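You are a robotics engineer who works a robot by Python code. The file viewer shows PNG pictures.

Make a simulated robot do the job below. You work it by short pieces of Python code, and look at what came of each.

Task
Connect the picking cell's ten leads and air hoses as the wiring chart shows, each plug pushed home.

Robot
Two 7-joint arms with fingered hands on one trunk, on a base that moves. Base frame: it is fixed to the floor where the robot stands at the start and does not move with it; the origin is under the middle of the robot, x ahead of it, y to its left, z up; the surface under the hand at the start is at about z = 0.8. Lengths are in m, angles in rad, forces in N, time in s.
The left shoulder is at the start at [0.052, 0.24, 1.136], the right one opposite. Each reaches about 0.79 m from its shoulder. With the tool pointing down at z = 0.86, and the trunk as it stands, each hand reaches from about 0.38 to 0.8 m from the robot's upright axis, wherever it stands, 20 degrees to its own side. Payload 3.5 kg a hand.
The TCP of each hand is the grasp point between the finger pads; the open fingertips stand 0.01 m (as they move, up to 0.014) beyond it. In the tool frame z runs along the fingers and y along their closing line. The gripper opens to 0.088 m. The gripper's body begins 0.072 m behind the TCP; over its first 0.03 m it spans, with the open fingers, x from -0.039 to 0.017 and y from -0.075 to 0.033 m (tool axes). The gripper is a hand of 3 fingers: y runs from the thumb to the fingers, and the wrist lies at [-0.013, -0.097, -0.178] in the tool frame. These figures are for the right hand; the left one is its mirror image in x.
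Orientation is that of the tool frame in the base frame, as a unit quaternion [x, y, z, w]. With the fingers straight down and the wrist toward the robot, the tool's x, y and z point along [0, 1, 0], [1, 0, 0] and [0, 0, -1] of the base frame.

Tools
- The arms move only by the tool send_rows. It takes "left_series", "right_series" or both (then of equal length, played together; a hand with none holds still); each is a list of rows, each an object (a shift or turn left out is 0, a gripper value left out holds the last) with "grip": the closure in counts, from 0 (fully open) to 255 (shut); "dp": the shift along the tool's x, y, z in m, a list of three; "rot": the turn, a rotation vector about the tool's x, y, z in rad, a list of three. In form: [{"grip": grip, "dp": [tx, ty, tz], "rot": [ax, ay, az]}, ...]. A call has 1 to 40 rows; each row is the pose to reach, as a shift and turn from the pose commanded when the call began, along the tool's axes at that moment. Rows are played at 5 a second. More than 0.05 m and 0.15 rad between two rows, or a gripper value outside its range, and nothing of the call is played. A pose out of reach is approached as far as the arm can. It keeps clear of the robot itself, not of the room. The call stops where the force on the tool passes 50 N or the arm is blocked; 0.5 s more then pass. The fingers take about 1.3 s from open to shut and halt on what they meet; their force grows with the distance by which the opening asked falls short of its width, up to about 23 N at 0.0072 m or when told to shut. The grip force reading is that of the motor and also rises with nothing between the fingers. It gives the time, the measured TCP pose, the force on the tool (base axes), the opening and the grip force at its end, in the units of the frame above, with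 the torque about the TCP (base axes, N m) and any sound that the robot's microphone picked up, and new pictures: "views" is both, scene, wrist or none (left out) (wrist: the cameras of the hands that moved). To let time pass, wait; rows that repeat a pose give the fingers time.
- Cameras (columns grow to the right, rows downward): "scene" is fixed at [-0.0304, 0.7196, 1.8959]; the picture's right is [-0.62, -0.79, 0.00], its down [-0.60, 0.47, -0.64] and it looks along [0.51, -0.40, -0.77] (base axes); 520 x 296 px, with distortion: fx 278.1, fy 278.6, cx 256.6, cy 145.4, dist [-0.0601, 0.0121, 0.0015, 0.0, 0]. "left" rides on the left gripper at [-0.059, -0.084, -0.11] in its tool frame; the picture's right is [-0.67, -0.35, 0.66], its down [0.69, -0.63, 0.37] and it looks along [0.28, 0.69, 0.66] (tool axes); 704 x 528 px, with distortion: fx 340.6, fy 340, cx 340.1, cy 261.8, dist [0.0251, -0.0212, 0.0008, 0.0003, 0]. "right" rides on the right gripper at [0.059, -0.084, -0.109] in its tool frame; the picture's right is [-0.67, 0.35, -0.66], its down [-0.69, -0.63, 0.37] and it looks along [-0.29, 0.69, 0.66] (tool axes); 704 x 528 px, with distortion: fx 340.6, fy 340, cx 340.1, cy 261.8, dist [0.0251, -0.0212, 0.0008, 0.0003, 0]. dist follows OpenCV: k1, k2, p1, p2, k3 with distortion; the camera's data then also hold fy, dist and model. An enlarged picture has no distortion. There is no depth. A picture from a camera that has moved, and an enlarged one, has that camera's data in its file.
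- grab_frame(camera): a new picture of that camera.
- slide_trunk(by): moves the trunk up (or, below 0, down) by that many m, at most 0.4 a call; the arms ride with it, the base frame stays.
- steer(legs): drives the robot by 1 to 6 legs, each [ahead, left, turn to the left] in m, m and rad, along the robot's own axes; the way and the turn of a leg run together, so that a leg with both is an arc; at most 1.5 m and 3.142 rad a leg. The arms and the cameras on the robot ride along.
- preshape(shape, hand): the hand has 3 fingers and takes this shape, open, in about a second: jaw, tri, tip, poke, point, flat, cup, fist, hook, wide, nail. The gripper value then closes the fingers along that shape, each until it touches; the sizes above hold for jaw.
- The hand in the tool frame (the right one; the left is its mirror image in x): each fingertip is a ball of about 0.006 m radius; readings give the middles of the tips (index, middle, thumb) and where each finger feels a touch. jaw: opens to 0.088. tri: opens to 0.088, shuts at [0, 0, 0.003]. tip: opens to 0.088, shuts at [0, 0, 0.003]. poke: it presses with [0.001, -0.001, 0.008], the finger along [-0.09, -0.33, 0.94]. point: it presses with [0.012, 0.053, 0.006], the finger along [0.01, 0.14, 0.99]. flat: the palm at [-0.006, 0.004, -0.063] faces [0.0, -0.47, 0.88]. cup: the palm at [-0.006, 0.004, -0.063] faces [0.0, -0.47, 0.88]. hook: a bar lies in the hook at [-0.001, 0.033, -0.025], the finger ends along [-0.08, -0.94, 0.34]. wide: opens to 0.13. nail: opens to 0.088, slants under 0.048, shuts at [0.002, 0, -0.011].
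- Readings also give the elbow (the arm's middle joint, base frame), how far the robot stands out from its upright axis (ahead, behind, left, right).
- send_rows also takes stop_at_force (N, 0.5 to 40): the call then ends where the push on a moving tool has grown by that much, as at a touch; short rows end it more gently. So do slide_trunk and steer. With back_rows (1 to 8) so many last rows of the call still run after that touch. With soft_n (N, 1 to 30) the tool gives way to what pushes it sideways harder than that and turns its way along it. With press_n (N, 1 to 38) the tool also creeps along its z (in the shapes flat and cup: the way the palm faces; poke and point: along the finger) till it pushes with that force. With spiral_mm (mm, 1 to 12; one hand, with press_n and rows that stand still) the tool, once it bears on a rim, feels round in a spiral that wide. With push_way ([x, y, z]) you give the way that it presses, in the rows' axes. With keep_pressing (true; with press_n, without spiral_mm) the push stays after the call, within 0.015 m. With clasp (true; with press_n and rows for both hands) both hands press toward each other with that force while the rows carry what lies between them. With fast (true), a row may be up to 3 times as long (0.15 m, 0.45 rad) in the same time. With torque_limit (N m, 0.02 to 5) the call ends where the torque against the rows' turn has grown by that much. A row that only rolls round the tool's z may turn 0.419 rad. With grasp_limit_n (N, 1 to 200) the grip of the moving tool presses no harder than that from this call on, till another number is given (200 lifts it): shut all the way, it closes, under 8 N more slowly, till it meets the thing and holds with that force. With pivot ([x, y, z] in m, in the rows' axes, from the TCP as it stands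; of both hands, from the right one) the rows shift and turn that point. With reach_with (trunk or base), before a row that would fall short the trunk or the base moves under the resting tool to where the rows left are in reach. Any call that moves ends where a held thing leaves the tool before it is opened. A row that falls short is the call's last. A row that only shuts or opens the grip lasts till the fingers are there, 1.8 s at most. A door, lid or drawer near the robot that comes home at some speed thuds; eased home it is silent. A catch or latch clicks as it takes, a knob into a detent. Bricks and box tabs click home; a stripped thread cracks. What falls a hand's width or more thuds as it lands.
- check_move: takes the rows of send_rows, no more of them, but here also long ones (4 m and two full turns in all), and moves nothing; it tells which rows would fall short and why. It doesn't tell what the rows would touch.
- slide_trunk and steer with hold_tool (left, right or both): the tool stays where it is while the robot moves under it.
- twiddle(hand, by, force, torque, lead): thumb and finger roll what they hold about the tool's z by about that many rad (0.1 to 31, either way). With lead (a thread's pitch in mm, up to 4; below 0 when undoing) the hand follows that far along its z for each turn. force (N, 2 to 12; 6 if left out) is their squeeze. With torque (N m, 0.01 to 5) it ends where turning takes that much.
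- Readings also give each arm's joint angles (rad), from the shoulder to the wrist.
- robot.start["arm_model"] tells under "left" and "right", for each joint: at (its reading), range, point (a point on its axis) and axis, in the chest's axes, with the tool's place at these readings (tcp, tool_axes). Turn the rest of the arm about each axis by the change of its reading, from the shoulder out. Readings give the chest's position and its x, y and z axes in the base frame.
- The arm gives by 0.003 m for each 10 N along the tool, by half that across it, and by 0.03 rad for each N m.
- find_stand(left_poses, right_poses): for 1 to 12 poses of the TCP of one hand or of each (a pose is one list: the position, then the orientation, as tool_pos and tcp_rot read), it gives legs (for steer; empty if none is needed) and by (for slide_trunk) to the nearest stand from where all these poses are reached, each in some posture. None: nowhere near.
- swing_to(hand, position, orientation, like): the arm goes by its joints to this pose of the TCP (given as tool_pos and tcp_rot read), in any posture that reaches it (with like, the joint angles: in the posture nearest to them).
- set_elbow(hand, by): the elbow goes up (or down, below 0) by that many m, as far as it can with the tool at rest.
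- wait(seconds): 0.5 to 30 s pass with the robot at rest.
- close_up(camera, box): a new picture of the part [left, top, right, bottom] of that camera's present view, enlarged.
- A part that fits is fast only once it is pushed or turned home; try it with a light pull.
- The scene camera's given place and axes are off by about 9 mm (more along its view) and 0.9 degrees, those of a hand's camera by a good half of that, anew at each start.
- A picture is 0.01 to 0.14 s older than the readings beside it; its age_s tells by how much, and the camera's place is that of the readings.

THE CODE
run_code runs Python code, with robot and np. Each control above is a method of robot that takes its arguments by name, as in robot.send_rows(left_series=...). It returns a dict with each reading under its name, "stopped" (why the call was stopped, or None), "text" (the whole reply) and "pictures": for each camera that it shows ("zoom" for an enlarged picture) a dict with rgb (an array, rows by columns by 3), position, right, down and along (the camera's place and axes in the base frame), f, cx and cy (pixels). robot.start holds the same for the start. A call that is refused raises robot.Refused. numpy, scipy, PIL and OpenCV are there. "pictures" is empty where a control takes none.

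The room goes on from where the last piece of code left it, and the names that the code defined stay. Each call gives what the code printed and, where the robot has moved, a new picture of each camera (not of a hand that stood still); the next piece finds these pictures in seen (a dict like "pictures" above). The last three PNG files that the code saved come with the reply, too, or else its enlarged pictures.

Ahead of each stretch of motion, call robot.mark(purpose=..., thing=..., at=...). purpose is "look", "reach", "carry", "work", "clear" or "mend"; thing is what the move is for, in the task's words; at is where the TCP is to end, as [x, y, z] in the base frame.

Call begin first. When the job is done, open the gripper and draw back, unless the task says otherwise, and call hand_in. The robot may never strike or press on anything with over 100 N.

Request:
begin()

```text
The code runs in /workdir/runs/start0.
clock: 0.0
left_tool_pos: [0.3232, 0.4656, 1.3343]
left_tcp_rot: [0.707, 0.707, 0.001, 0.0]
left_ft_force: [-0.1, -0.1, -0.3]
left_ft_torque: [-0.01, 0.0, -0.04]
left_width: 0.0878
left_gripper_force: 0.0
left_shape: jaw
left_fingertips: [[-0.0045, 0.0495, 0.0018], [0.0094, 0.0495, 0.0023], [-0.0008, -0.0497, 0.0012]]
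left_joint angles: [-0.105, 1.932, 1.312, 1.459, 2.831, -2.573, 1.288]
left_elbow: [0.0806, 0.5133, 1.2619]
right_tool_pos: [0.4514, 0.006, 1.2781]
right_tcp_rot: [0.707, 0.707, 0.0, 0.0]
right_ft_force: [-0.6, 0.2, -0.2]
right_ft_torque: [0.0, 0.0, -0.04]
right_width: 0.0876
right_gripper_force: 0.0
right_shape: jaw
right_fingertips: [[0.0053, 0.0492, 0.0017], [-0.0088, 0.0497, 0.0031], [0.0001, -0.0504, 0.0011]]
right_joint angles: [2.461, 0.791, -1.386, 1.552, 2.372, -1.96, 1.946]
right_elbow: [0.2785, -0.276, 1.3849]
trunk travel left (down, up): [-0.218, 0.237]
robot x, y, heading: [0.001, -0.0024, 0.001]
stands out: [0.515, 0.23, 0.578, 0.332]
chest position: [0.0175, 0.0013, 1.141]
chest axes: [[0.9885, -0.0002, -0.151], [0.0, 1.0, -0.0016], [0.151, 0.0016, 0.9885]]
at 0 s; pictures: scene, right, left
```

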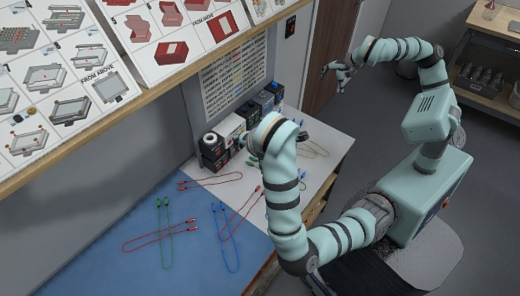

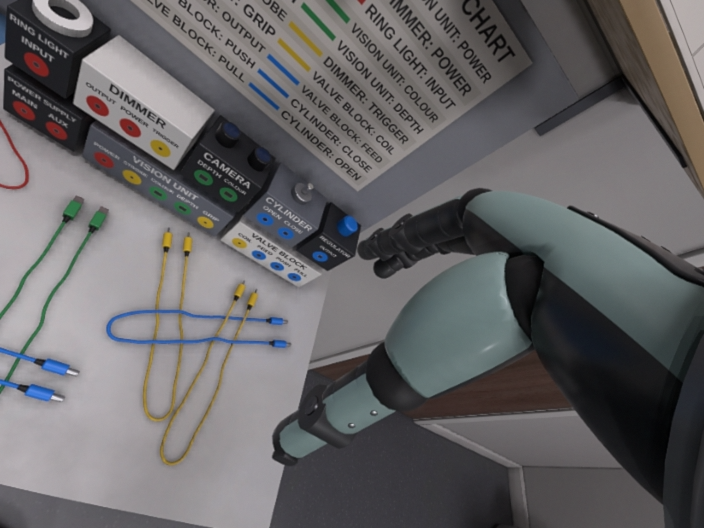

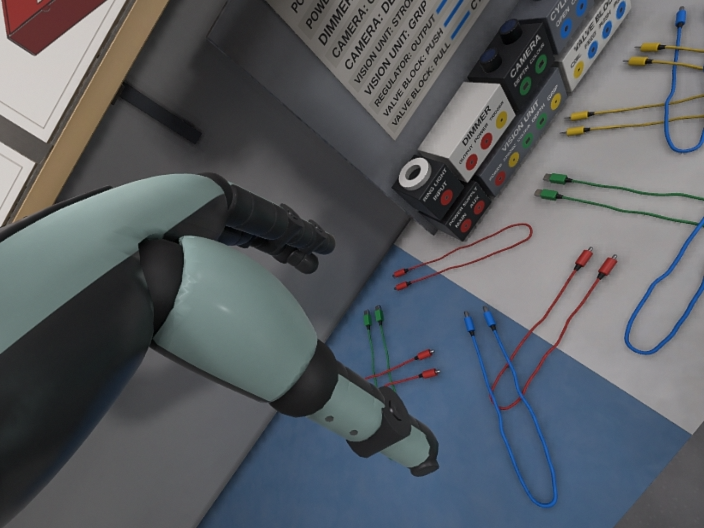

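```python
import os, json
print(os.getcwd())
print(robot.start.keys())
for k,v in robot.start['pictures'].items():
    print(k,{a:(b if a!='rgb' else b.shape) for a,b in v.items()})
print(robot.start['arm_model'])
from PIL import Image
r=robot.close_up(camera='scene',box=[190,20,290,130]); Image.fromarray(r['pictures']['zoom']['rgb']).save('a.png'); print(r['text'])
r=robot.close_up(camera='right',box=[130,0,550,200]); Image.fromarray(r['pictures']['zoom']['rgb']).save('b.png')
r=robot.close_up(camera='left',box=[250,0,520,150]); Image.fromarray(r['pictures']['zoom']['rgb']).save('c.png')
print({a:(b if a!='rgb' else b.shape) for a,b in r['pictures']['zoom'].items()})
```

```text
/workdir/runs/start0
dict_keys(['stopped', 'text', 'clock', 'left_tool_pos', 'left_tcp_rot', 'left_ft_force', 'left_ft_torque', 'left_width', 'left_gripper_force', 'left_shape', 'left_fingertips', 'left_joint angles', 'left_elbow', 'right_tool_pos', 'right_tcp_rot', 'right_ft_force', 'right_ft_torque', 'right_width', 'right_gripper_force', 'right_shape', 'right_fingertips', 'right_joint angles', 'right_elbow', 'trunk travel left (down, up)', 'robot x, y, heading', 'stands out', 'chest position', 'chest axes', 'pictures', 'arm_model'])
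scene {'position': array([-0.0304,  0.7196,  1.8959]), 'right': array([-0.6166, -0.7873,  0.    ]), 'down': array([-0.6027,  0.472 , -0.6434]), 'along': array([ 0.5065, -0.3967, -0.7656]), 'f': 278.1, 'cx': 256.6, 'cy': 145.4, 'fy': 278.6, 'dist': array([-0.0601,  0.0121,  0.0015,  0.    ,  0.    ]), 'model': 'radial', 'age_s': 0.099, 'rgb': (296, 520, 3)}
right {'position': array([0.3673, 0.0654, 1.3861]), 'right': array([ 0.3483, -0.6701,  0.6554]), 'down': array([-0.6308, -0.6847, -0.3649]), 'along': array([ 0.6933, -0.2864, -0.6613]), 'f': 340.6, 'cx': 340.1, 'cy': 261.8, 'fy': 340.0, 'dist': array([ 0.0251, -0.0212,  0.0008,  0.0003,  0.    ]), 'model': 'radial', 'age_s': 0.107, 'rgb': (528, 704, 3)}
left {'position': array([0.24  , 0.4087, 1.4426]), 'right': array([-0.349 , -0.6703, -0.6549]), 'down': array([-0.6296,  0.6853, -0.3659]), 'along': array([ 0.6941,  0.2846, -0.6613]), 'f': 340.6, 'cx': 340.1, 'cy': 261.8, 'fy': 340.0, 'dist': array([ 0.0251, -0.0212,  0.0008,  0.0003,  0.    ]), 'model': 'radial', 'age_s': 0.09, 'rgb': (528, 704, 3)}
{'left': {'at': [-0.10489, 1.93225, 1.31231, 1.4584, 2.83162, -2.57314, 1.28718], 'range': [[-1.15192, 2.96706], [-0.40143, 2.56563], [-2.56563, 2.56563], [0.03491, 2.51327], [-2.86234, 2.86234], [-2.86234, 2.86234], [-3.00197, 3.00197]], 'point': [[0.0372, 0.1712, 0.0012], [0.0351, 0.2386, 0.0014], [0.0356, 0.323, 0.0334], [0.0469, 0.5105, 0.1335], [0.0781, 0.5176, 0.2239], [0.1465, 0.4736, 0.4005], [0.1859, 0.4737, 0.3621]], 'axis': [[0.0009, -0.9549, -0.297], [0.9947, 0.0313, -0.0977], [-0.0054, -0.9349, -0.3548], [0.9355, 0.1206, -0.3321], [-0.3517, 0.2267, -0.9083], [-0.9383, -0.2414, -0.2476], [-0.7167, -0.0016, 0.6974]], 'slides': [False, False, False, False, False, False, False], 'tcp': [0.2694, 0.4613, 0.2395], 'tool_axes':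 [[0.0003, 1.0, 0.0027], [0.9883, -0.0007, 0.1527], [0.1527, 0.0026, -0.9883]]}, 'right': {'at': [2.46126, 0.79098, -1.38614, 1.5516, 2.3712, -1.96088, 1.94569], 'range': [[-1.15192, 2.96706], [-0.40143, 2.56563], [-2.56563, 2.56563], [0.03491, 2.51327], [-2.86234, 2.86234], [-2.86234, 2.86234], [-3.00197, 3.00197]], 'point': [[0.0373, -0.1748, 0.0006], [0.0497, -0.2318, 0.0344], [0.0997, -0.2543, 0.1062], [0.2206, -0.2788, 0.2796], [0.251, -0.1984, 0.3222], [0.2818, -0.0111, 0.364], [0.3212, -0.011, 0.3257]], 'axis': [[-0.0004, -0.9558, 0.294], [0.7788, -0.1848, -0.5995], [0.553, -0.2489, 0.7951], [-0.8199, 0.0071, 0.5725], [0.1587, 0.9635, 0.2155], [0.9206, 0.3162, 0.2292], [0.7164, 0.0017, -0.6977]], 'slides': [False, False, False, False, False, False, False], 'tcp': [0.4046, 0.002, 0.2031], 'tool_axes': [[0.0003, 1.0, 0.0028], [0.9884, -0.0007, 0.1522], [0.1522, 0.0027, -0.9883]]}}
2.64 times; it has an f, cx and cy of its own
{'position': array([0.24  , 0.4087, 1.4426]), 'right': array([-0.349 , -0.6703, -0.6549]), 'down': array([-0.6296,  0.6853, -0.3659]), 'along': array([ 0.6941,  0.2846, -0.6613]), 'f': 892.2, 'cx': 235.2, 'cy': 730.6, 'age_s': 0.09, 'rgb': (525, 704, 3)}
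at 0 s; pictures: a.png, b.png, c.png
```

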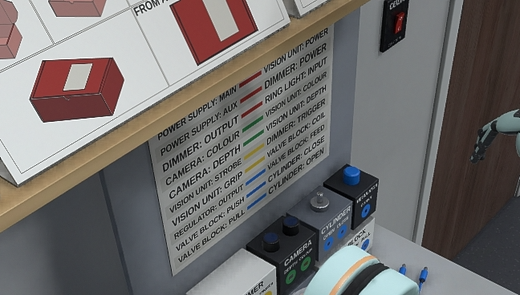

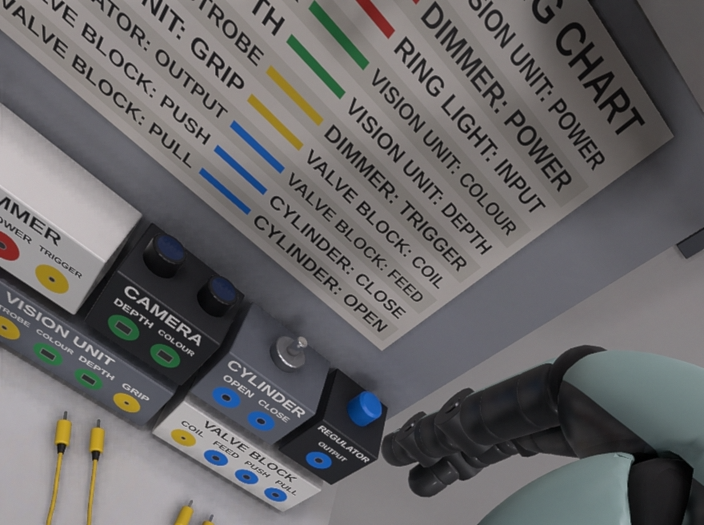

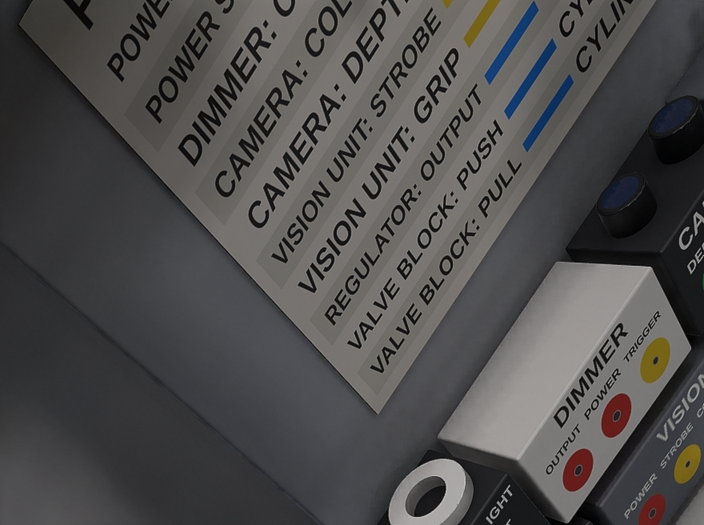

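```python
def zoom(cam,box,fn=None):
    r=robot.close_up(camera=cam,box=box); p=r['pictures']['zoom']
    if fn: Image.fromarray(p['rgb']).save(fn)
    return p
z1=zoom('scene',[200,35,270,125],'a.png')
z2=zoom('right',[0,20,200,190],'b.png')
z3=zoom('right',[180,130,380,300],'c.png')
```

```text
at 0 s; pictures: a.png, b.png, c.png
```

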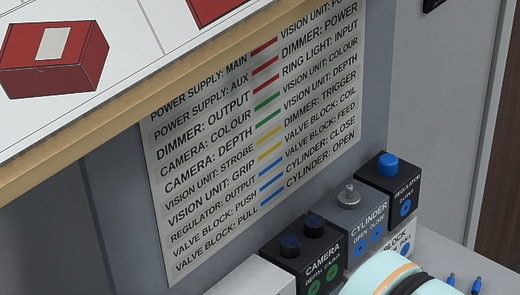

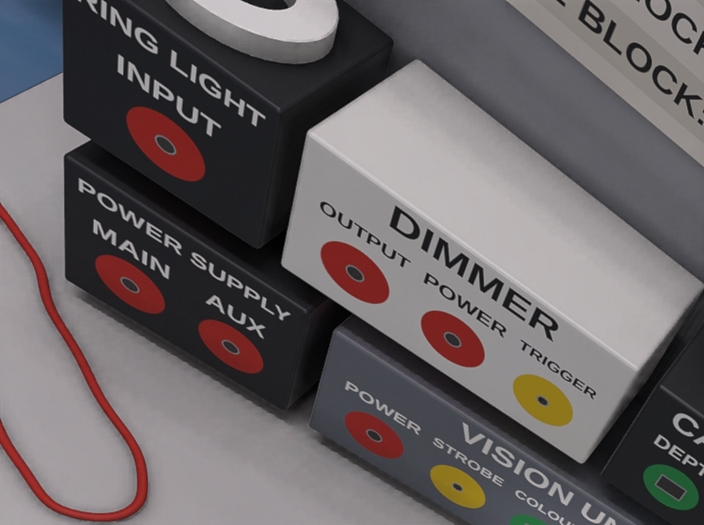

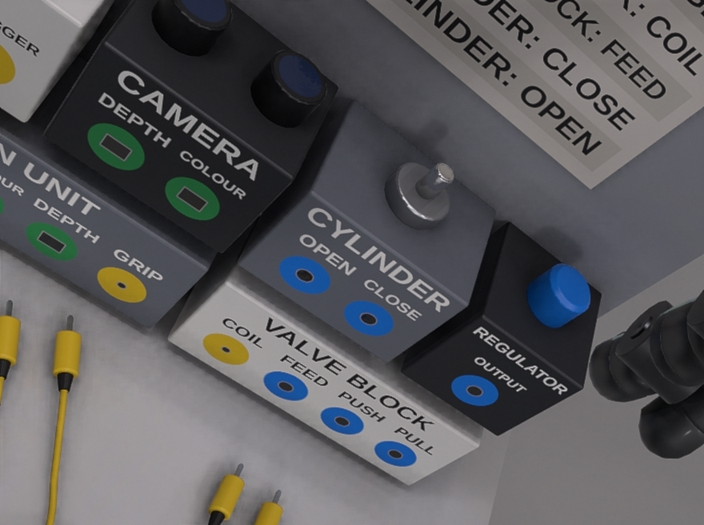

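```python
z4=zoom('right',[0,180,320,480],'a.png')
z5=zoom('left',[340,200,640,425],'b.png')
z6=zoom('scene',[100,130,360,290],'c.png')
```

```text
at 0 s; pictures: a.png, b.png, c.png
```

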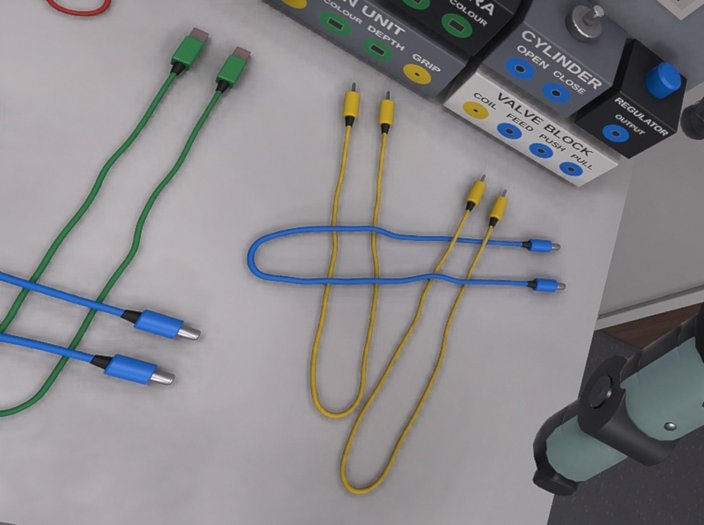

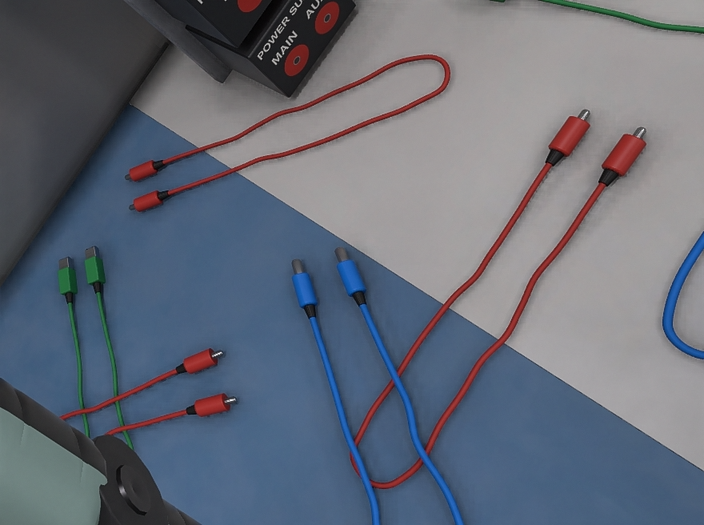

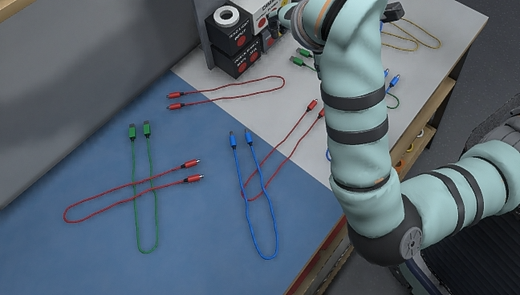

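```python
import cv2
from scipy.spatial.transform import Rotation as Rot
from PIL import ImageDraw
np.set_printoptions(precision=4,suppress=True,linewidth=150)
def camR(p):
    R=np.array([p['right'],p['down'],p['along']],float)
    u,s,vt=np.linalg.svd(R); return u@vt
def camK(p):
    return np.array([[p['f'],0,p['cx']],[0,p.get('fy',p['f']),p['cy']],[0,0,1.]])
def camD(p):
    d=p.get('dist',None)
    return np.zeros(5) if d is None else np.array(d,float)
def ray(p,uv):
    n=cv2.undistortPoints(np.array([[uv]],float),camK(p),camD(p))[0,0]
    d=camR(p).T@np.array([n[0],n[1],1.]); return np.array(p['position'],float),d/np.linalg.norm(d)
def proj(p,X):
    X=np.atleast_2d(np.array(X,float)); c=(X-np.array(p['position']))@camR(p).T
    x=c[:,0]/c[:,2]; y=c[:,1]/c[:,2]; k1,k2,p1,p2,k3=camD(p)
    r2=x*x+y*y; f=1+k1*r2+k2*r2**2+k3*r2**3
    xd=x*f+2*p1*x*y+p2*(r2+2*x*x); yd=y*f+p1*(r2+2*y*y)+2*p2*x*y
    K=camK(p); o=np.stack([K[0,0]*xd+K[0,2],K[1,1]*yd+K[1,2]],1)
    o[(c[:,2]<=0)|(r2>2.2)]=-1e4
    return o
def onplane(p,uv,axis,val):
    o,d=ray(p,uv); return o+d*(val-o[axis])/d[axis]
def tri(obs):
    A=np.zeros((3,3));b=np.zeros(3)
    rs=[ray(p,uv) for p,uv in obs]
    for o,d in rs:
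        M=np.eye(3)-np.outer(d,d);A+=M;b+=M@o
    X=np.linalg.solve(A,b)
    return X,[np.linalg.norm(np.cross(X-o,d)) for o,d in rs]
def topview(p,z,xr,yr,res=0.001,grid=0.05):
    xs=np.arange(xr[1],xr[0],-res); ys=np.arange(yr[1],yr[0],-res)
    Y,X=np.meshgrid(ys,xs); P=np.stack([X.ravel(),Y.ravel(),np.full(X.size,z)],1)
    uv=proj(p,P).astype(np.float32).reshape(X.shape+(2,))
    im=cv2.remap(p['rgb'],uv[...,0],uv[...,1],cv2.INTER_CUBIC)
    if grid:
        I=Image.fromarray(im);d=ImageDraw.Draw(I,'RGBA')
        for x in np.arange(np.ceil(xr[0]/grid)*grid,xr[1],grid):
            r=(xr[1]-x)/res; d.line([(0,r),(im.shape[1],r)],fill=(255,255,255,60)); d.text((2,r),'%.2f'%x,fill=(255,255,0,255))
        for y in np.arange(np.ceil(yr[0]/grid)*grid,yr[1],grid):
            c=(yr[1]-y)/res; d.line([(c,0),(c,im.shape[0])],fill=(255,255,255,60)); d.text((c,2),'%.2f'%y,fill=(255,255,0,255))
        im=np.array(I)
    return im
S0=robot.start['pictures']
for k,fn in zip(['scene','left','right'],['a.png','b.png','c.png']):
    Image.fromarray(topview(S0[k],0.8,(0.2,0.95),(-0.4,1.0))).save(fn)
```

```text
at 0 s; pictures: a.png, b.png, c.png
```

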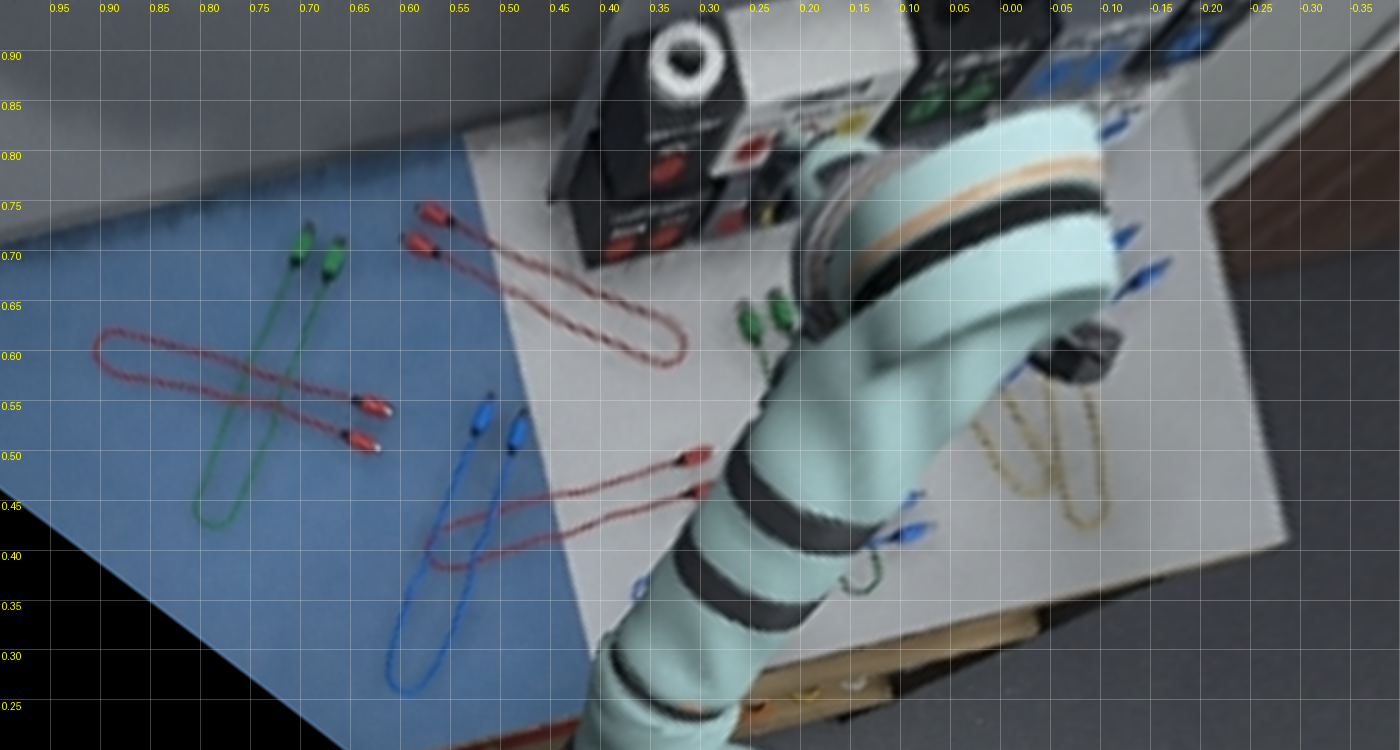

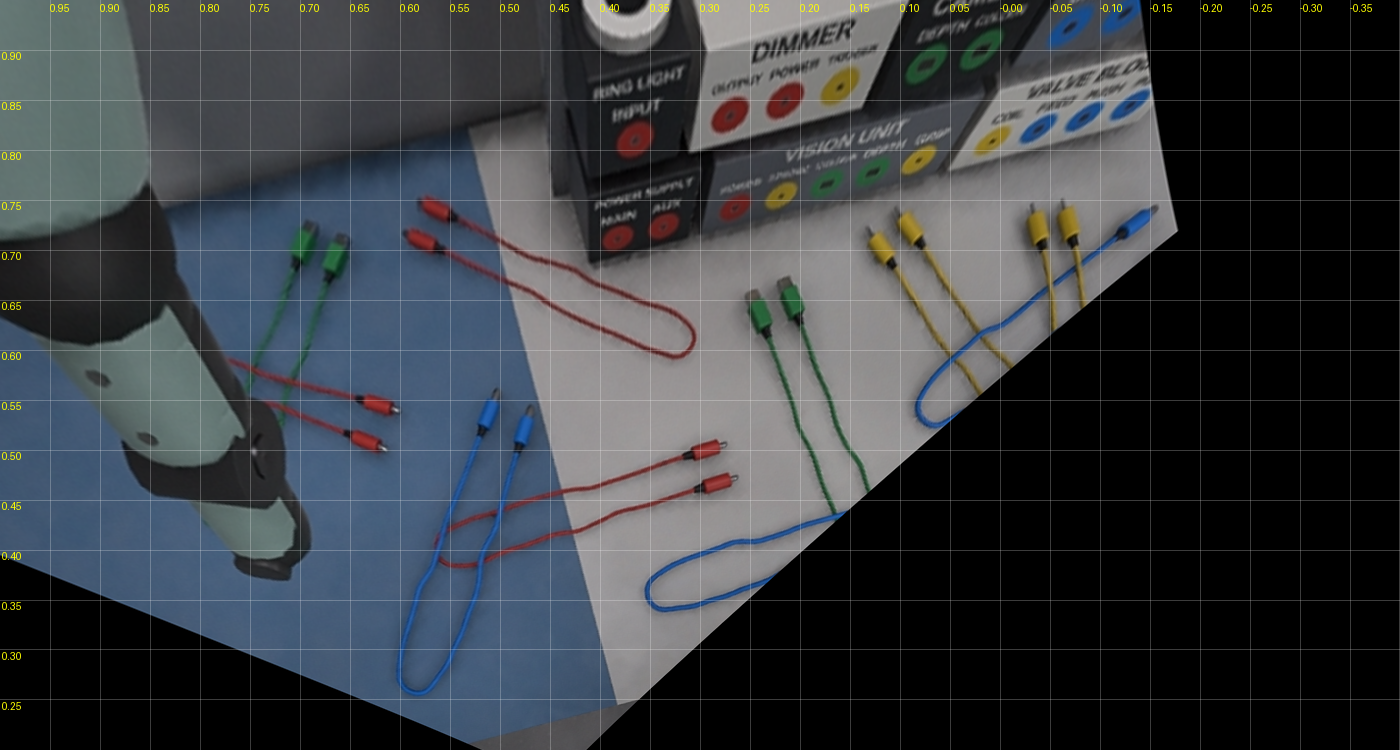

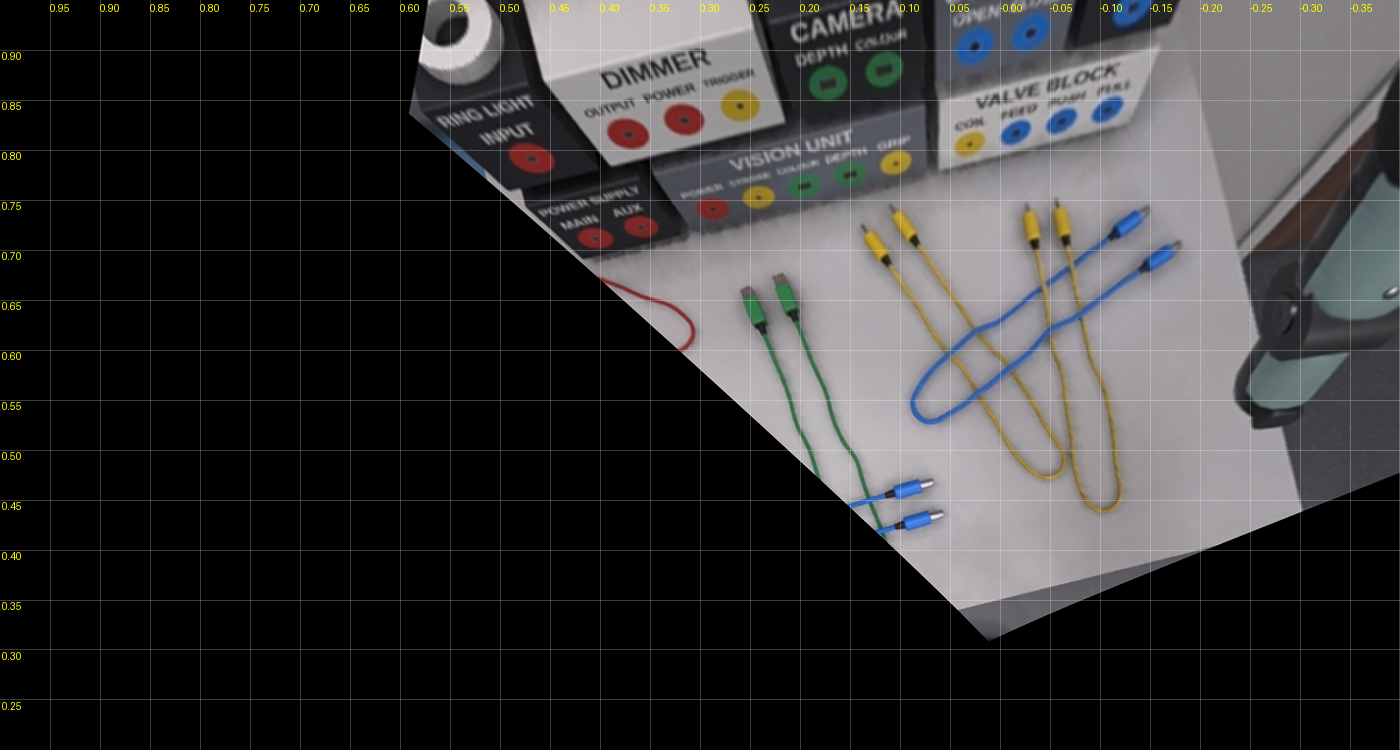

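```python
z=zoom('right',[0,335,118,423],'a.png')
z=zoom('right',[45,180,205,300],'b.png')
z=zoom('scene',[305,25,455,115],'c.png')
```

```text
at 0 s; pictures: a.png, b.png, c.png
```

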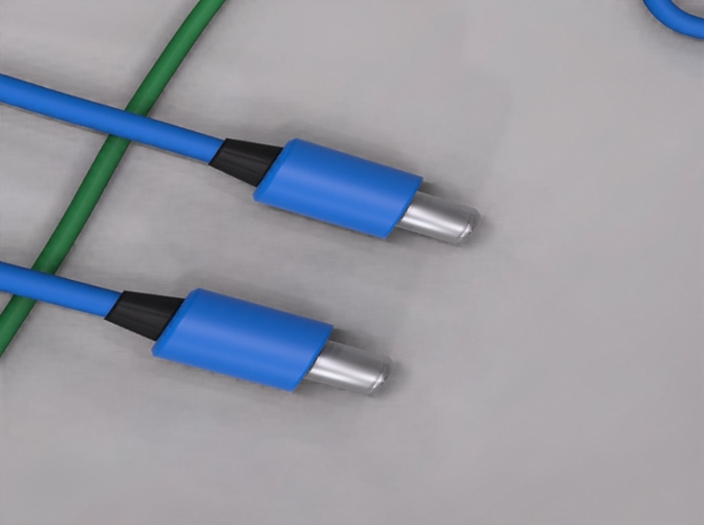

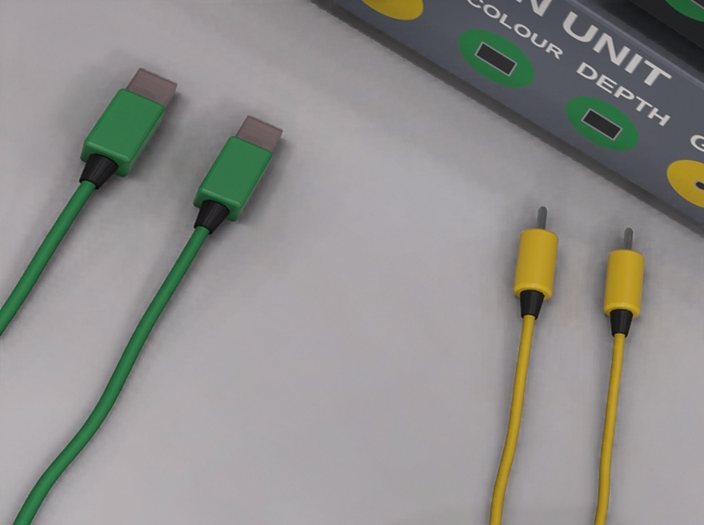

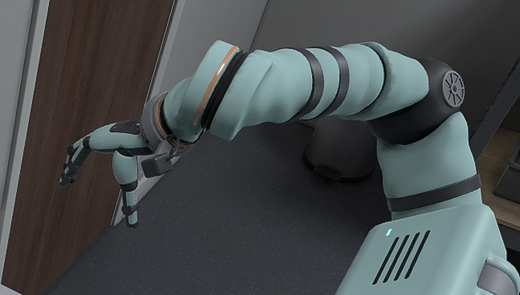

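```python
L0,R0,C0=S0['left'],S0['right'],S0['scene']
# rough pixel picks through the top views (x,y at z=0.8)
tl={'RL_IN':(635,140),'PS_MAIN':(618,238),'PS_AUX':(663,227),'D_OUT':(730,116),'D_POW':(784,101),'D_TRIG':(839,87),'V_POW':(735,208),'V_STR':(781,196),'V_COL':(827,184),'V_DEP':(873,171),'V_GRIP':(918,160),'C_DEP':(926,65),'C_COL':(981,50),'B_COIL':(992,141),'B_FEED':(1038,129),'B_PUSH':(1084,117),'B_PULL':(1130,105),'Y_OPEN':(1070,27),'Y_CLOSE':(1125,12)}
tr={'RL_IN':(532,158),'PS_MAIN':(595,239),'PS_AUX':(641,227),'D_OUT':(628,134),'D_POW':(684,120),'D_TRIG':(740,106),'V_POW':(712,209),'V_STR':(758,198),'V_COL':(804,186),'V_DEP':(850,174),'V_GRIP':(896,163),'C_DEP':(828,84),'C_COL':(884,69),'B_COIL':(970,144),'B_FEED':(1016,133),'B_PUSH':(1062,121),'B_PULL':(1108,109),'Y_OPEN':(975,47),'Y_CLOSE':(1031,33),'R_OUT':(1131,8)}
def tv2X(c): return np.array([0.95-c[1]*0.001,1.0-c[0]*0.001,0.8])
SK={}
for k in tl:
    X,e=tri([(L0,proj(L0,tv2X(tl[k]))[0]),(R0,proj(R0,tv2X(tr[k]))[0])]); SK[k]=X
    print(k,X,np.round(e,4))
P=np.array(list(SK.values()))
a=np.polyfit(P[:,1],P[:,0],1); print(a,np.degrees(np.arctan(-a[0])))
th=np.arctan(-a[0]); nn=np.array([np.cos(th),np.sin(th),0]); ll=np.array([-np.sin(th),np.cos(th),0])
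for k,X in SK.items(): print(k,round(X@nn,4),round(X@ll,4),round(X[2],4))
```

```text
RL_IN [0.6923 0.3744 0.935 ] [0.0015 0.0015]
PS_MAIN [0.6884 0.3838 0.8351] [0.0018 0.0018]
PS_AUX [0.7001 0.341  0.8339] [0.0021 0.0021]
D_OUT [0.7093 0.2996 0.937 ] [0.0015 0.0015]
D_POW [0.7206 0.257  0.9369] [0.001 0.001]
D_TRIG [0.7309 0.214  0.9376] [0.0009 0.0009]
V_POW [0.7155 0.2733 0.8367] [0.0018 0.0018]
V_STR [0.7256 0.2301 0.8377] [0.0014 0.0014]
V_COL [0.7364 0.187  0.8383] [0.0014 0.0014]
V_DEP [0.7475 0.1441 0.8391] [0.001 0.001]
V_GRIP [0.7586 0.1013 0.8381] [0.0009 0.0009]
C_DEP [0.7463 0.1464 0.9393] [0.0009 0.0009]
C_COL [0.7573 0.1037 0.94  ] [0.0008 0.0008]
B_COIL [0.7756 0.0322 0.8391] [0.0009 0.0009]
B_FEED [ 0.7859 -0.0106  0.8396] [0.0006 0.0006]
B_PUSH [ 0.7966 -0.0533  0.8402] [0.0006 0.0006]
B_PULL [ 0.8073 -0.0959  0.8408] [0.0006 0.0006]
Y_OPEN [0.774  0.0347 0.9406] [0.0003 0.0003]
Y_CLOSE [ 0.7847 -0.0078  0.9411] [0. 0.]
[-0.2456  0.7831] 13.798503621141561
RL_IN 0.7616 0.1984 0.935
PS_MAIN 0.7601 0.2085 0.8351
PS_AUX 0.7612 0.1642 0.8339
D_OUT 0.7603 0.1218 0.937
D_POW 0.7611 0.0777 0.9369
D_TRIG 0.7608 0.0335 0.9376
V_POW 0.7601 0.0948 0.8367
V_STR 0.7596 0.0504 0.8377
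V_COL 0.7598 0.006 0.8383
V_DEP 0.7603 -0.0384 0.8391
V_GRIP 0.7609 -0.0826 0.8381
C_DEP 0.7597 -0.0358 0.9393
C_COL 0.7601 -0.0799 0.94
B_COIL 0.7609 -0.1537 0.8391
B_FEED 0.7607 -0.1977 0.8396
B_PUSH 0.7609 -0.2418 0.8402
B_PULL 0.7611 -0.2857 0.8408
Y_OPEN 0.7599 -0.151 0.9406
Y_CLOSE 0.7602 -0.1947 0.9411
at 0 s; pictures: none, as the robot has not moved
```

```python
def zoom_at(cam,pic,X,mag=6,fn=None):
    uv=proj(pic,X)[0]; H,W=pic['rgb'].shape[:2]
    w=W/mag;h=H/mag
    x0=min(max(uv[0]-w/2,0),W-w); y0=min(max(uv[1]-h/2,0),H-h)
    return zoom(cam,[float(x0),float(y0),float(x0+w),float(y0+h)],fn)
def planeview(p,O,ex,ey,w,h,res,grid=None,label=True):
    # picture of the plane through O, ex to the right, ey upward
    us=np.arange(-w/2,w/2,res)+res/2; vs=-(np.arange(-h/2,h/2,res)+res/2)
    U,V=np.meshgrid(us,vs); P=O+U.reshape(-1,1)*ex+V.reshape(-1,1)*ey
    uv=proj(p,P).astype(np.float32).reshape(U.shape+(2,))
    im=cv2.remap(p['rgb'],uv[...,0],uv[...,1],cv2.INTER_CUBIC)
    if grid:
        I=Image.fromarray(im);d=ImageDraw.Draw(I,'RGBA')
        for k in range(-40,41):
            c=im.shape[1]/2+k*grid/res-0.5; r=im.shape[0]/2-k*grid/res-0.5
            al=110 if k==0 else 45
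            d.line([(c,0),(c,im.shape[0])],fill=(255,255,255,al)); d.line([(0,r),(im.shape[1],r)],fill=(255,255,255,al))
            if label:
                d.text((c+1,1),'%d'%round(k*grid*1000),fill=(255,255,0,255)); d.text((1,r),'%d'%round(k*grid*1000),fill=(255,255,0,255))
        im=np.array(I)
    return im
pairs={'R1':('left',0.727,0.572,68),'R2':('left',0.528,0.627,-105),'R3':('left',0.483,0.286,-75),'G1':('left',0.70,0.68,-20),'G2':('right',0.648,0.232,20),'Y1':('right',0.715,0.11,33),'Y2':('right',0.726,-0.047,10),'B1':('left',0.527,0.495,-20),'B2':('right',0.446,0.088,-75),'B3':('right',0.71,-0.145,-55)}
ims=[]
for k,(cam,x,y,ang) in pairs.items():
    X=np.array([x,y,0.807]); p=zoom_at(cam,S0[cam],X)
    a=np.radians(ang); ex=np.array([np.cos(a),np.sin(a),0]); ey=np.array([-np.sin(a),np.cos(a),0])
    im=planeview(p,X,ex,ey,0.08,0.08,0.0002,0.01); im=np.ascontiguousarray(im); cv2.putText(im,k,(340,30),0,0.8,(0,0,0),2); ims.append(im)
Image.fromarray(np.vstack([np.hstack(ims[:3]),np.hstack(ims[3:6])])).save('a.png')
Image.fromarray(np.vstack([np.hstack(ims[6:8]),np.hstack(ims[8:10])])).save('b.png')
```

```text
at 0 s; pictures: a.png, b.png
```

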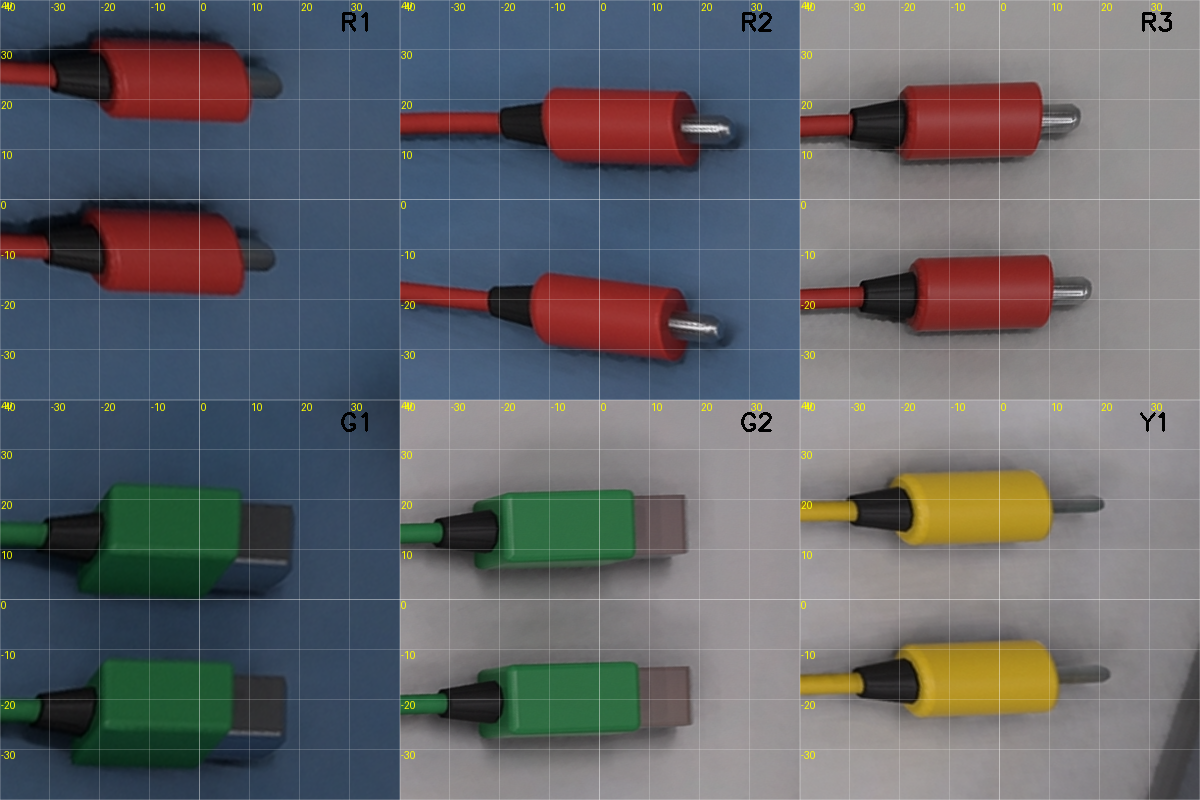

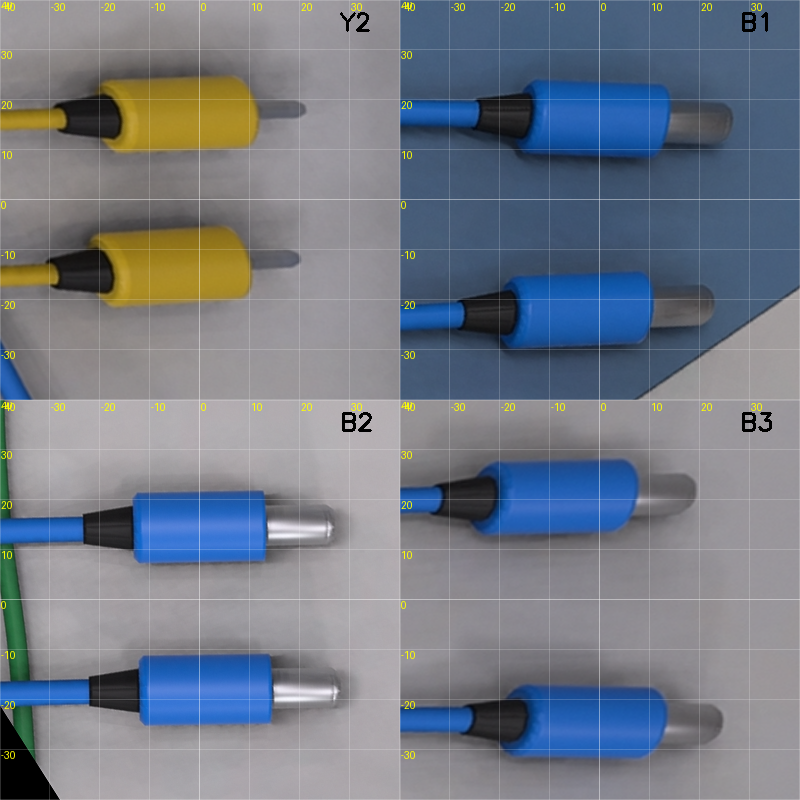

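```python
ZU=np.array([0,0,1.])
def gripR(hand,ang,tilt,roll=0.):
    # plug axis a at heading ang (rad); fingers lean toward the tip by tilt
    a=np.array([np.cos(ang),np.sin(ang),0]); z=a*np.sin(tilt)-ZU*np.cos(tilt)
    x=-(a*np.cos(tilt)+ZU*np.sin(tilt))
    if hand=='left': x=-x
    y=np.cross(z,x); R=np.stack([x,y,z],1)
    return Rot.from_rotvec(a*roll).as_matrix()@R
def q(R): return [float(v) for v in Rot.from_matrix(R).as_quat()]
def pose7(p,R): return [float(v) for v in p]+q(R)
SK['R_OUT']=onplane(R0,(321,255),2,0.9415); print(SK['R_OUT'],SK['R_OUT']@nn,SK['R_OUT']@ll)
for t in (25,35):
  for h in ('right','left'):
    for k in ('B_PULL','R_OUT','B_COIL','V_COL','PS_MAIN','RL_IN'):
        ps=[pose7(SK[k]-nn*0.012,gripR(h,th,np.radians(t)))]
        r=robot.find_stand(**{h+'_poses':ps}); print(t,h,k,r['text'].replace('\n',' ')[:200])
```

```text
[ 0.8091 -0.0859  0.9415] 0.7652729264897564 -0.2764300426218299
25 right B_PULL legs: [[0.075, 0.0, 0.0], [0.0, 0.0, 0.262]] by: -0.2
25 right R_OUT legs: [[0.075, -0.15, 0.0], [0.0, 0.0, 0.524]] by: -0.2
25 right B_COIL legs: [[0.075, 0.0, 0.0], [0.0, 0.0, 0.262]] by: -0.2
25 right V_COL legs: [[0.075, 0.0, 0.0], [0.0, 0.0, 0.262]] by: -0.2
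25 right PS_MAIN legs: [[0.0, 0.225, 0.0], [0.0, 0.0, 0.262]] by: -0.2
25 right RL_IN legs: [[0.0, 0.15, 0.0], [0.0, 0.0, 0.524]] by: -0.2
25 left B_PULL legs: [[0.075, -0.225, 0.0], [0.0, 0.0, -0.262]] by: -0.2
25 left R_OUT legs: [[0.075, -0.225, 0.0], [0.0, 0.0, -0.524]] by: 0.0
25 left B_COIL legs: [[0.075, -0.075, 0.0]] by: -0.2
25 left V_COL legs: [[0.0, 0.0, -0.262]] by: -0.2
25 left PS_MAIN legs: [[0.0, 0.075, 0.0], [0.0, 0.0, -0.262]] by: -0.1
25 left RL_IN legs: [[0.0, 0.075, 0.0], [0.0, 0.0, -0.524]] by: 0.0
35 right B_PULL legs: [[0.075, 0.0, 0.0], [0.0, 0.0, 0.262]] by: -0.2
35 right R_OUT legs: [[0.075, 0.0, 0.0], [0.0, 0.0, 0.262]] by: -0.2
35 right B_COIL legs: [[0.075, 0.0, 0.0], [0.0, 0.0, 0.262]] by: -0.1
35 right V_COL legs: [[0.075, 0.075, 0.0], [0.0, 0.0, 0.262]] by: -0.1
35 right PS_MAIN legs: [[0.0, 0.075, 0.0], [0.0, 0.0, 0.524]] by: -0.2
35 right RL_IN legs: [[0.0, 0.15, 0.0], [0.0, 0.0, 0.524]] by: -0.1
35 left B_PULL legs: [[0.0, 0.0, -0.524]] by: -0.2
35 left R_OUT legs: [[0.075, -0.225, 0.0], [0.0, 0.0, -0.262]] by: -0.1
35 left B_COIL legs: [[0.0, 0.0, -0.262]] by: -0.2
35 left V_COL legs: [] by: -0.2
35 left PS_MAIN legs: [] by: -0.2
35 left RL_IN legs: [[0.0, 0.075, 0.0], [0.0, 0.0, -0.262]] by: -0.1
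at 0 s; pictures: scene
```

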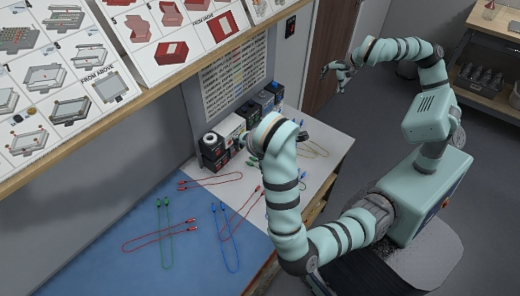

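```python
z=zoom('scene',[230,125,520,296],'a.png')
z=zoom('scene',[230,190,400,296],'b.png')
z=zoom('scene',[0,0,330,200],'c.png')
```

```text
at 0 s; pictures: a.png, b.png, c.png
```

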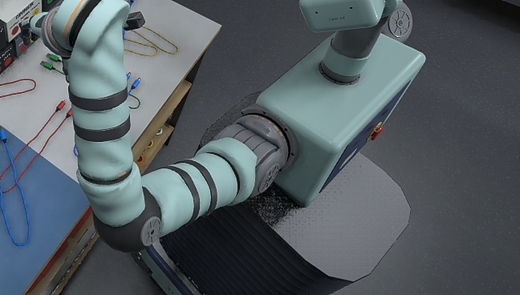

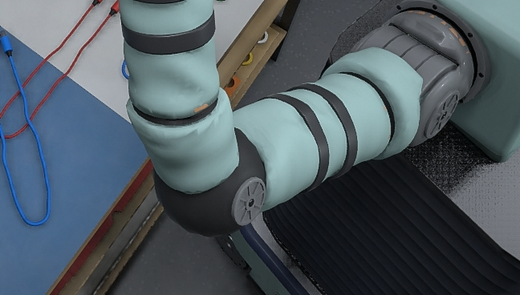

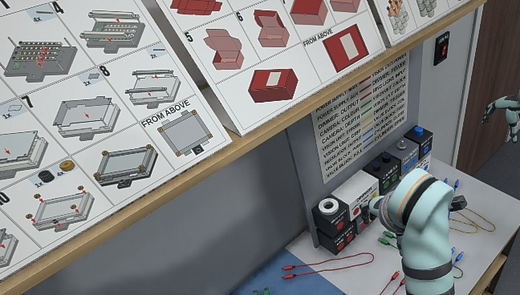

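```python
import re
for dn in (0.0,0.04,0.08,0.12,0.16,0.2,0.25):
    p=SK['V_DEP']+nn*dn
    r=robot.find_stand(right_poses=[pose7(p,gripR('right',th,np.radians(30)))],left_poses=[pose7(p+ll*0.2,gripR('left',th,np.radians(30)))])
    lg=r.get('legs'); print(dn,r['text'].replace('\n',' ')[:200], None if not lg else np.array(lg[0][:2])@nn[:2])
ims=[topview(C0,z,(-0.4,0.6),(-0.5,0.6),0.002,0.1) for z in (0.1,0.25,0.4,0.55)]
Image.fromarray(np.vstack([np.hstack(ims[:2]),np.hstack(ims[2:])])).save('a.png')
```

```text
0.0 legs: [[0.075, 0.075, 0.0], [0.0, 0.0, 0.262]] by: -0.2 0.09072364529489868
0.04 legs: [[0.075, 0.075, 0.0], [0.0, 0.0, 0.262]] by: -0.2 0.09072364529489868
0.08 legs: [[0.075, 0.075, 0.0], [0.0, 0.0, 0.262]] by: -0.2 0.09072364529489868
0.12 legs: None by: None None
0.16 legs: None by: None None
0.2 legs: None by: None None
0.25 legs: None by: None None
at 0 s; pictures: scene, a.png
```

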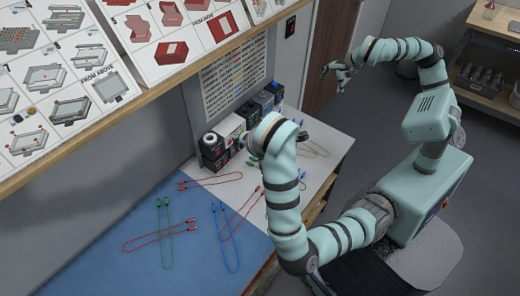

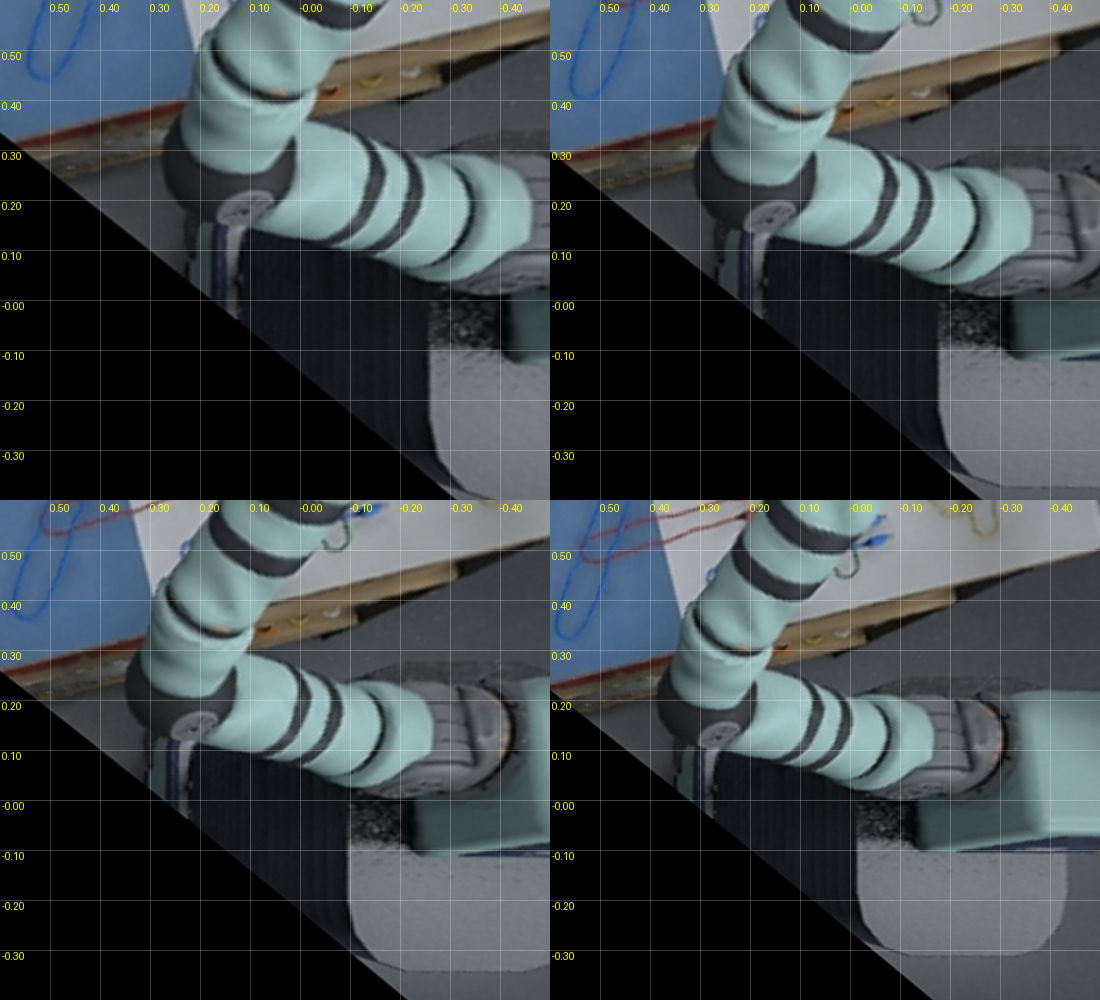

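```python
def line_nz(obs):
    # line parallel to ll; solve n,z from (pic,uv)
    A=[];b=[]
    for p,uv in obs:
        o,d=ray(p,uv); m=np.cross(d,ll); m/=np.linalg.norm(m)
        A.append([m@nn,m[2]]); b.append(m@o)
    s=np.linalg.lstsq(np.array(A),np.array(b),rcond=None)[0]; return s,np.array(A)@s-b
print('shelf lower edge',line_nz([(C0,(0,200)),(C0,(140,108)),(C0,(300,8)),(L0,(22,205)),(L0,(120,68)),(R0,(625,12)),(R0,(700,180))]))
print('back panel',tri([(L0,(395,139)),(C0,(207,121))]))
print('bench front',[onplane(R0,uv,2,0.8)@nn for uv in [(5,487),(200,524)]],[onplane(L0,uv,2,0.8)@nn for uv in [(700,424),(620,520)]])
print('bench right',[onplane(R0,uv,2,0.8)@ll for uv in [(328,278),(272,520)]])
print('wall',[onplane(L0,uv,2,0.8)@nn for uv in [(394,243),(300,380),(205,520)]])
AM=robot.start['arm_model']
def fk(h,qq):
    m=AM[h]; T=np.eye(4); pts=[]; axs=[]
    for i in range(7):
        a=np.array(m['axis'][i]);a=a/np.linalg.norm(a); p=np.array(m['point'][i])
        pts.append(T[:3,:3]@p+T[:3,3]); axs.append(T[:3,:3]@a)
        Ri=Rot.from_rotvec(a*(qq[i]-m['at'][i])).as_matrix(); Ti=np.eye(4);Ti[:3,:3]=Ri;Ti[:3,3]=p-Ri@p
        T=T@Ti
    u,s,vt=np.linalg.svd(np.array(m['tool_axes']).T)
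    return T[:3,:3]@np.array(m['tcp'])+T[:3,3],T[:3,:3]@(u@vt),np.array(pts),np.array(axs)
for h in ('left','right'):
    p,R,pts,axs=fk(h,np.zeros(7)); print(h,p,'\n',R,'\n',pts,'\n',axs)
```

```text
shelf lower edge (array([0.6871, 1.4312]), array([-0.0035, -0.0002,  0.0062, -0.0139, -0.0026,  0.0078,  0.0069]))
back panel (array([0.7623, 0.3671, 1.0581]), [np.float64(0.0012234346794926221), np.float64(0.0012234346794925436)])
bench front [np.float64(0.3389449909651869), np.float64(0.342641109358185)] [np.float64(0.3302499701995743), np.float64(0.32724050027685037)]
bench right [np.float64(-0.39308363324146184), np.float64(-0.4007647106900347)]
wall [np.float64(0.9241685535642076), np.float64(0.9136955737887414), np.float64(0.8995158540079975)]
left [ 0.0095  0.2272 -0.7862] 
 [[-0.0001  0.8    -0.6   ]
 [ 1.      0.0011  0.0012]
 [ 0.0016 -0.6    -0.8   ]] 
 [[ 0.0372  0.1712  0.0012]
 [ 0.0372  0.2386  0.0013]
 [ 0.0374  0.2387 -0.089 ]
 [ 0.0668  0.2391 -0.2998]
 [ 0.0382  0.2393 -0.3913]
 [ 0.0387  0.2396 -0.5857]
 [ 0.0388  0.2397 -0.6407]] 
 [[ 0.0009 -0.9549 -0.297 ]
 [ 1.      0.0002  0.0023]
 [-0.0023 -0.0016  1.    ]
 [ 0.0002 -1.     -0.0016]
 [-0.0022 -0.0015  1.    ]
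 [-0.0009 -0.8667  0.4988]
 [-0.0022 -0.0016  1.    ]]
right [ 0.0092 -0.2283 -0.7868] 
 [[-0.0004  0.7999 -0.6002]
 [ 1.      0.0013  0.001 ]
 [ 0.0016 -0.6002 -0.7999]] 
 [[ 0.0373 -0.1748  0.0006]
 [ 0.0374 -0.2422  0.0005]
 [ 0.0375 -0.2421 -0.0898]
 [ 0.0669 -0.2417 -0.3006]
 [ 0.0382 -0.2416 -0.3921]
 [ 0.0385 -0.2412 -0.5865]
 [ 0.0386 -0.2412 -0.6414]] 
 [[-0.0004 -0.9558  0.294 ]
 [-1.     -0.0003 -0.0022]
 [ 0.0022  0.0016 -1.    ]
 [ 0.0004 -1.     -0.0017]
 [ 0.0021  0.0016 -1.    ]
 [ 0.0015 -0.8652 -0.5015]
 [ 0.0021  0.0016 -1.    ]]
at 0 s; pictures: none, as the robot has not moved
```

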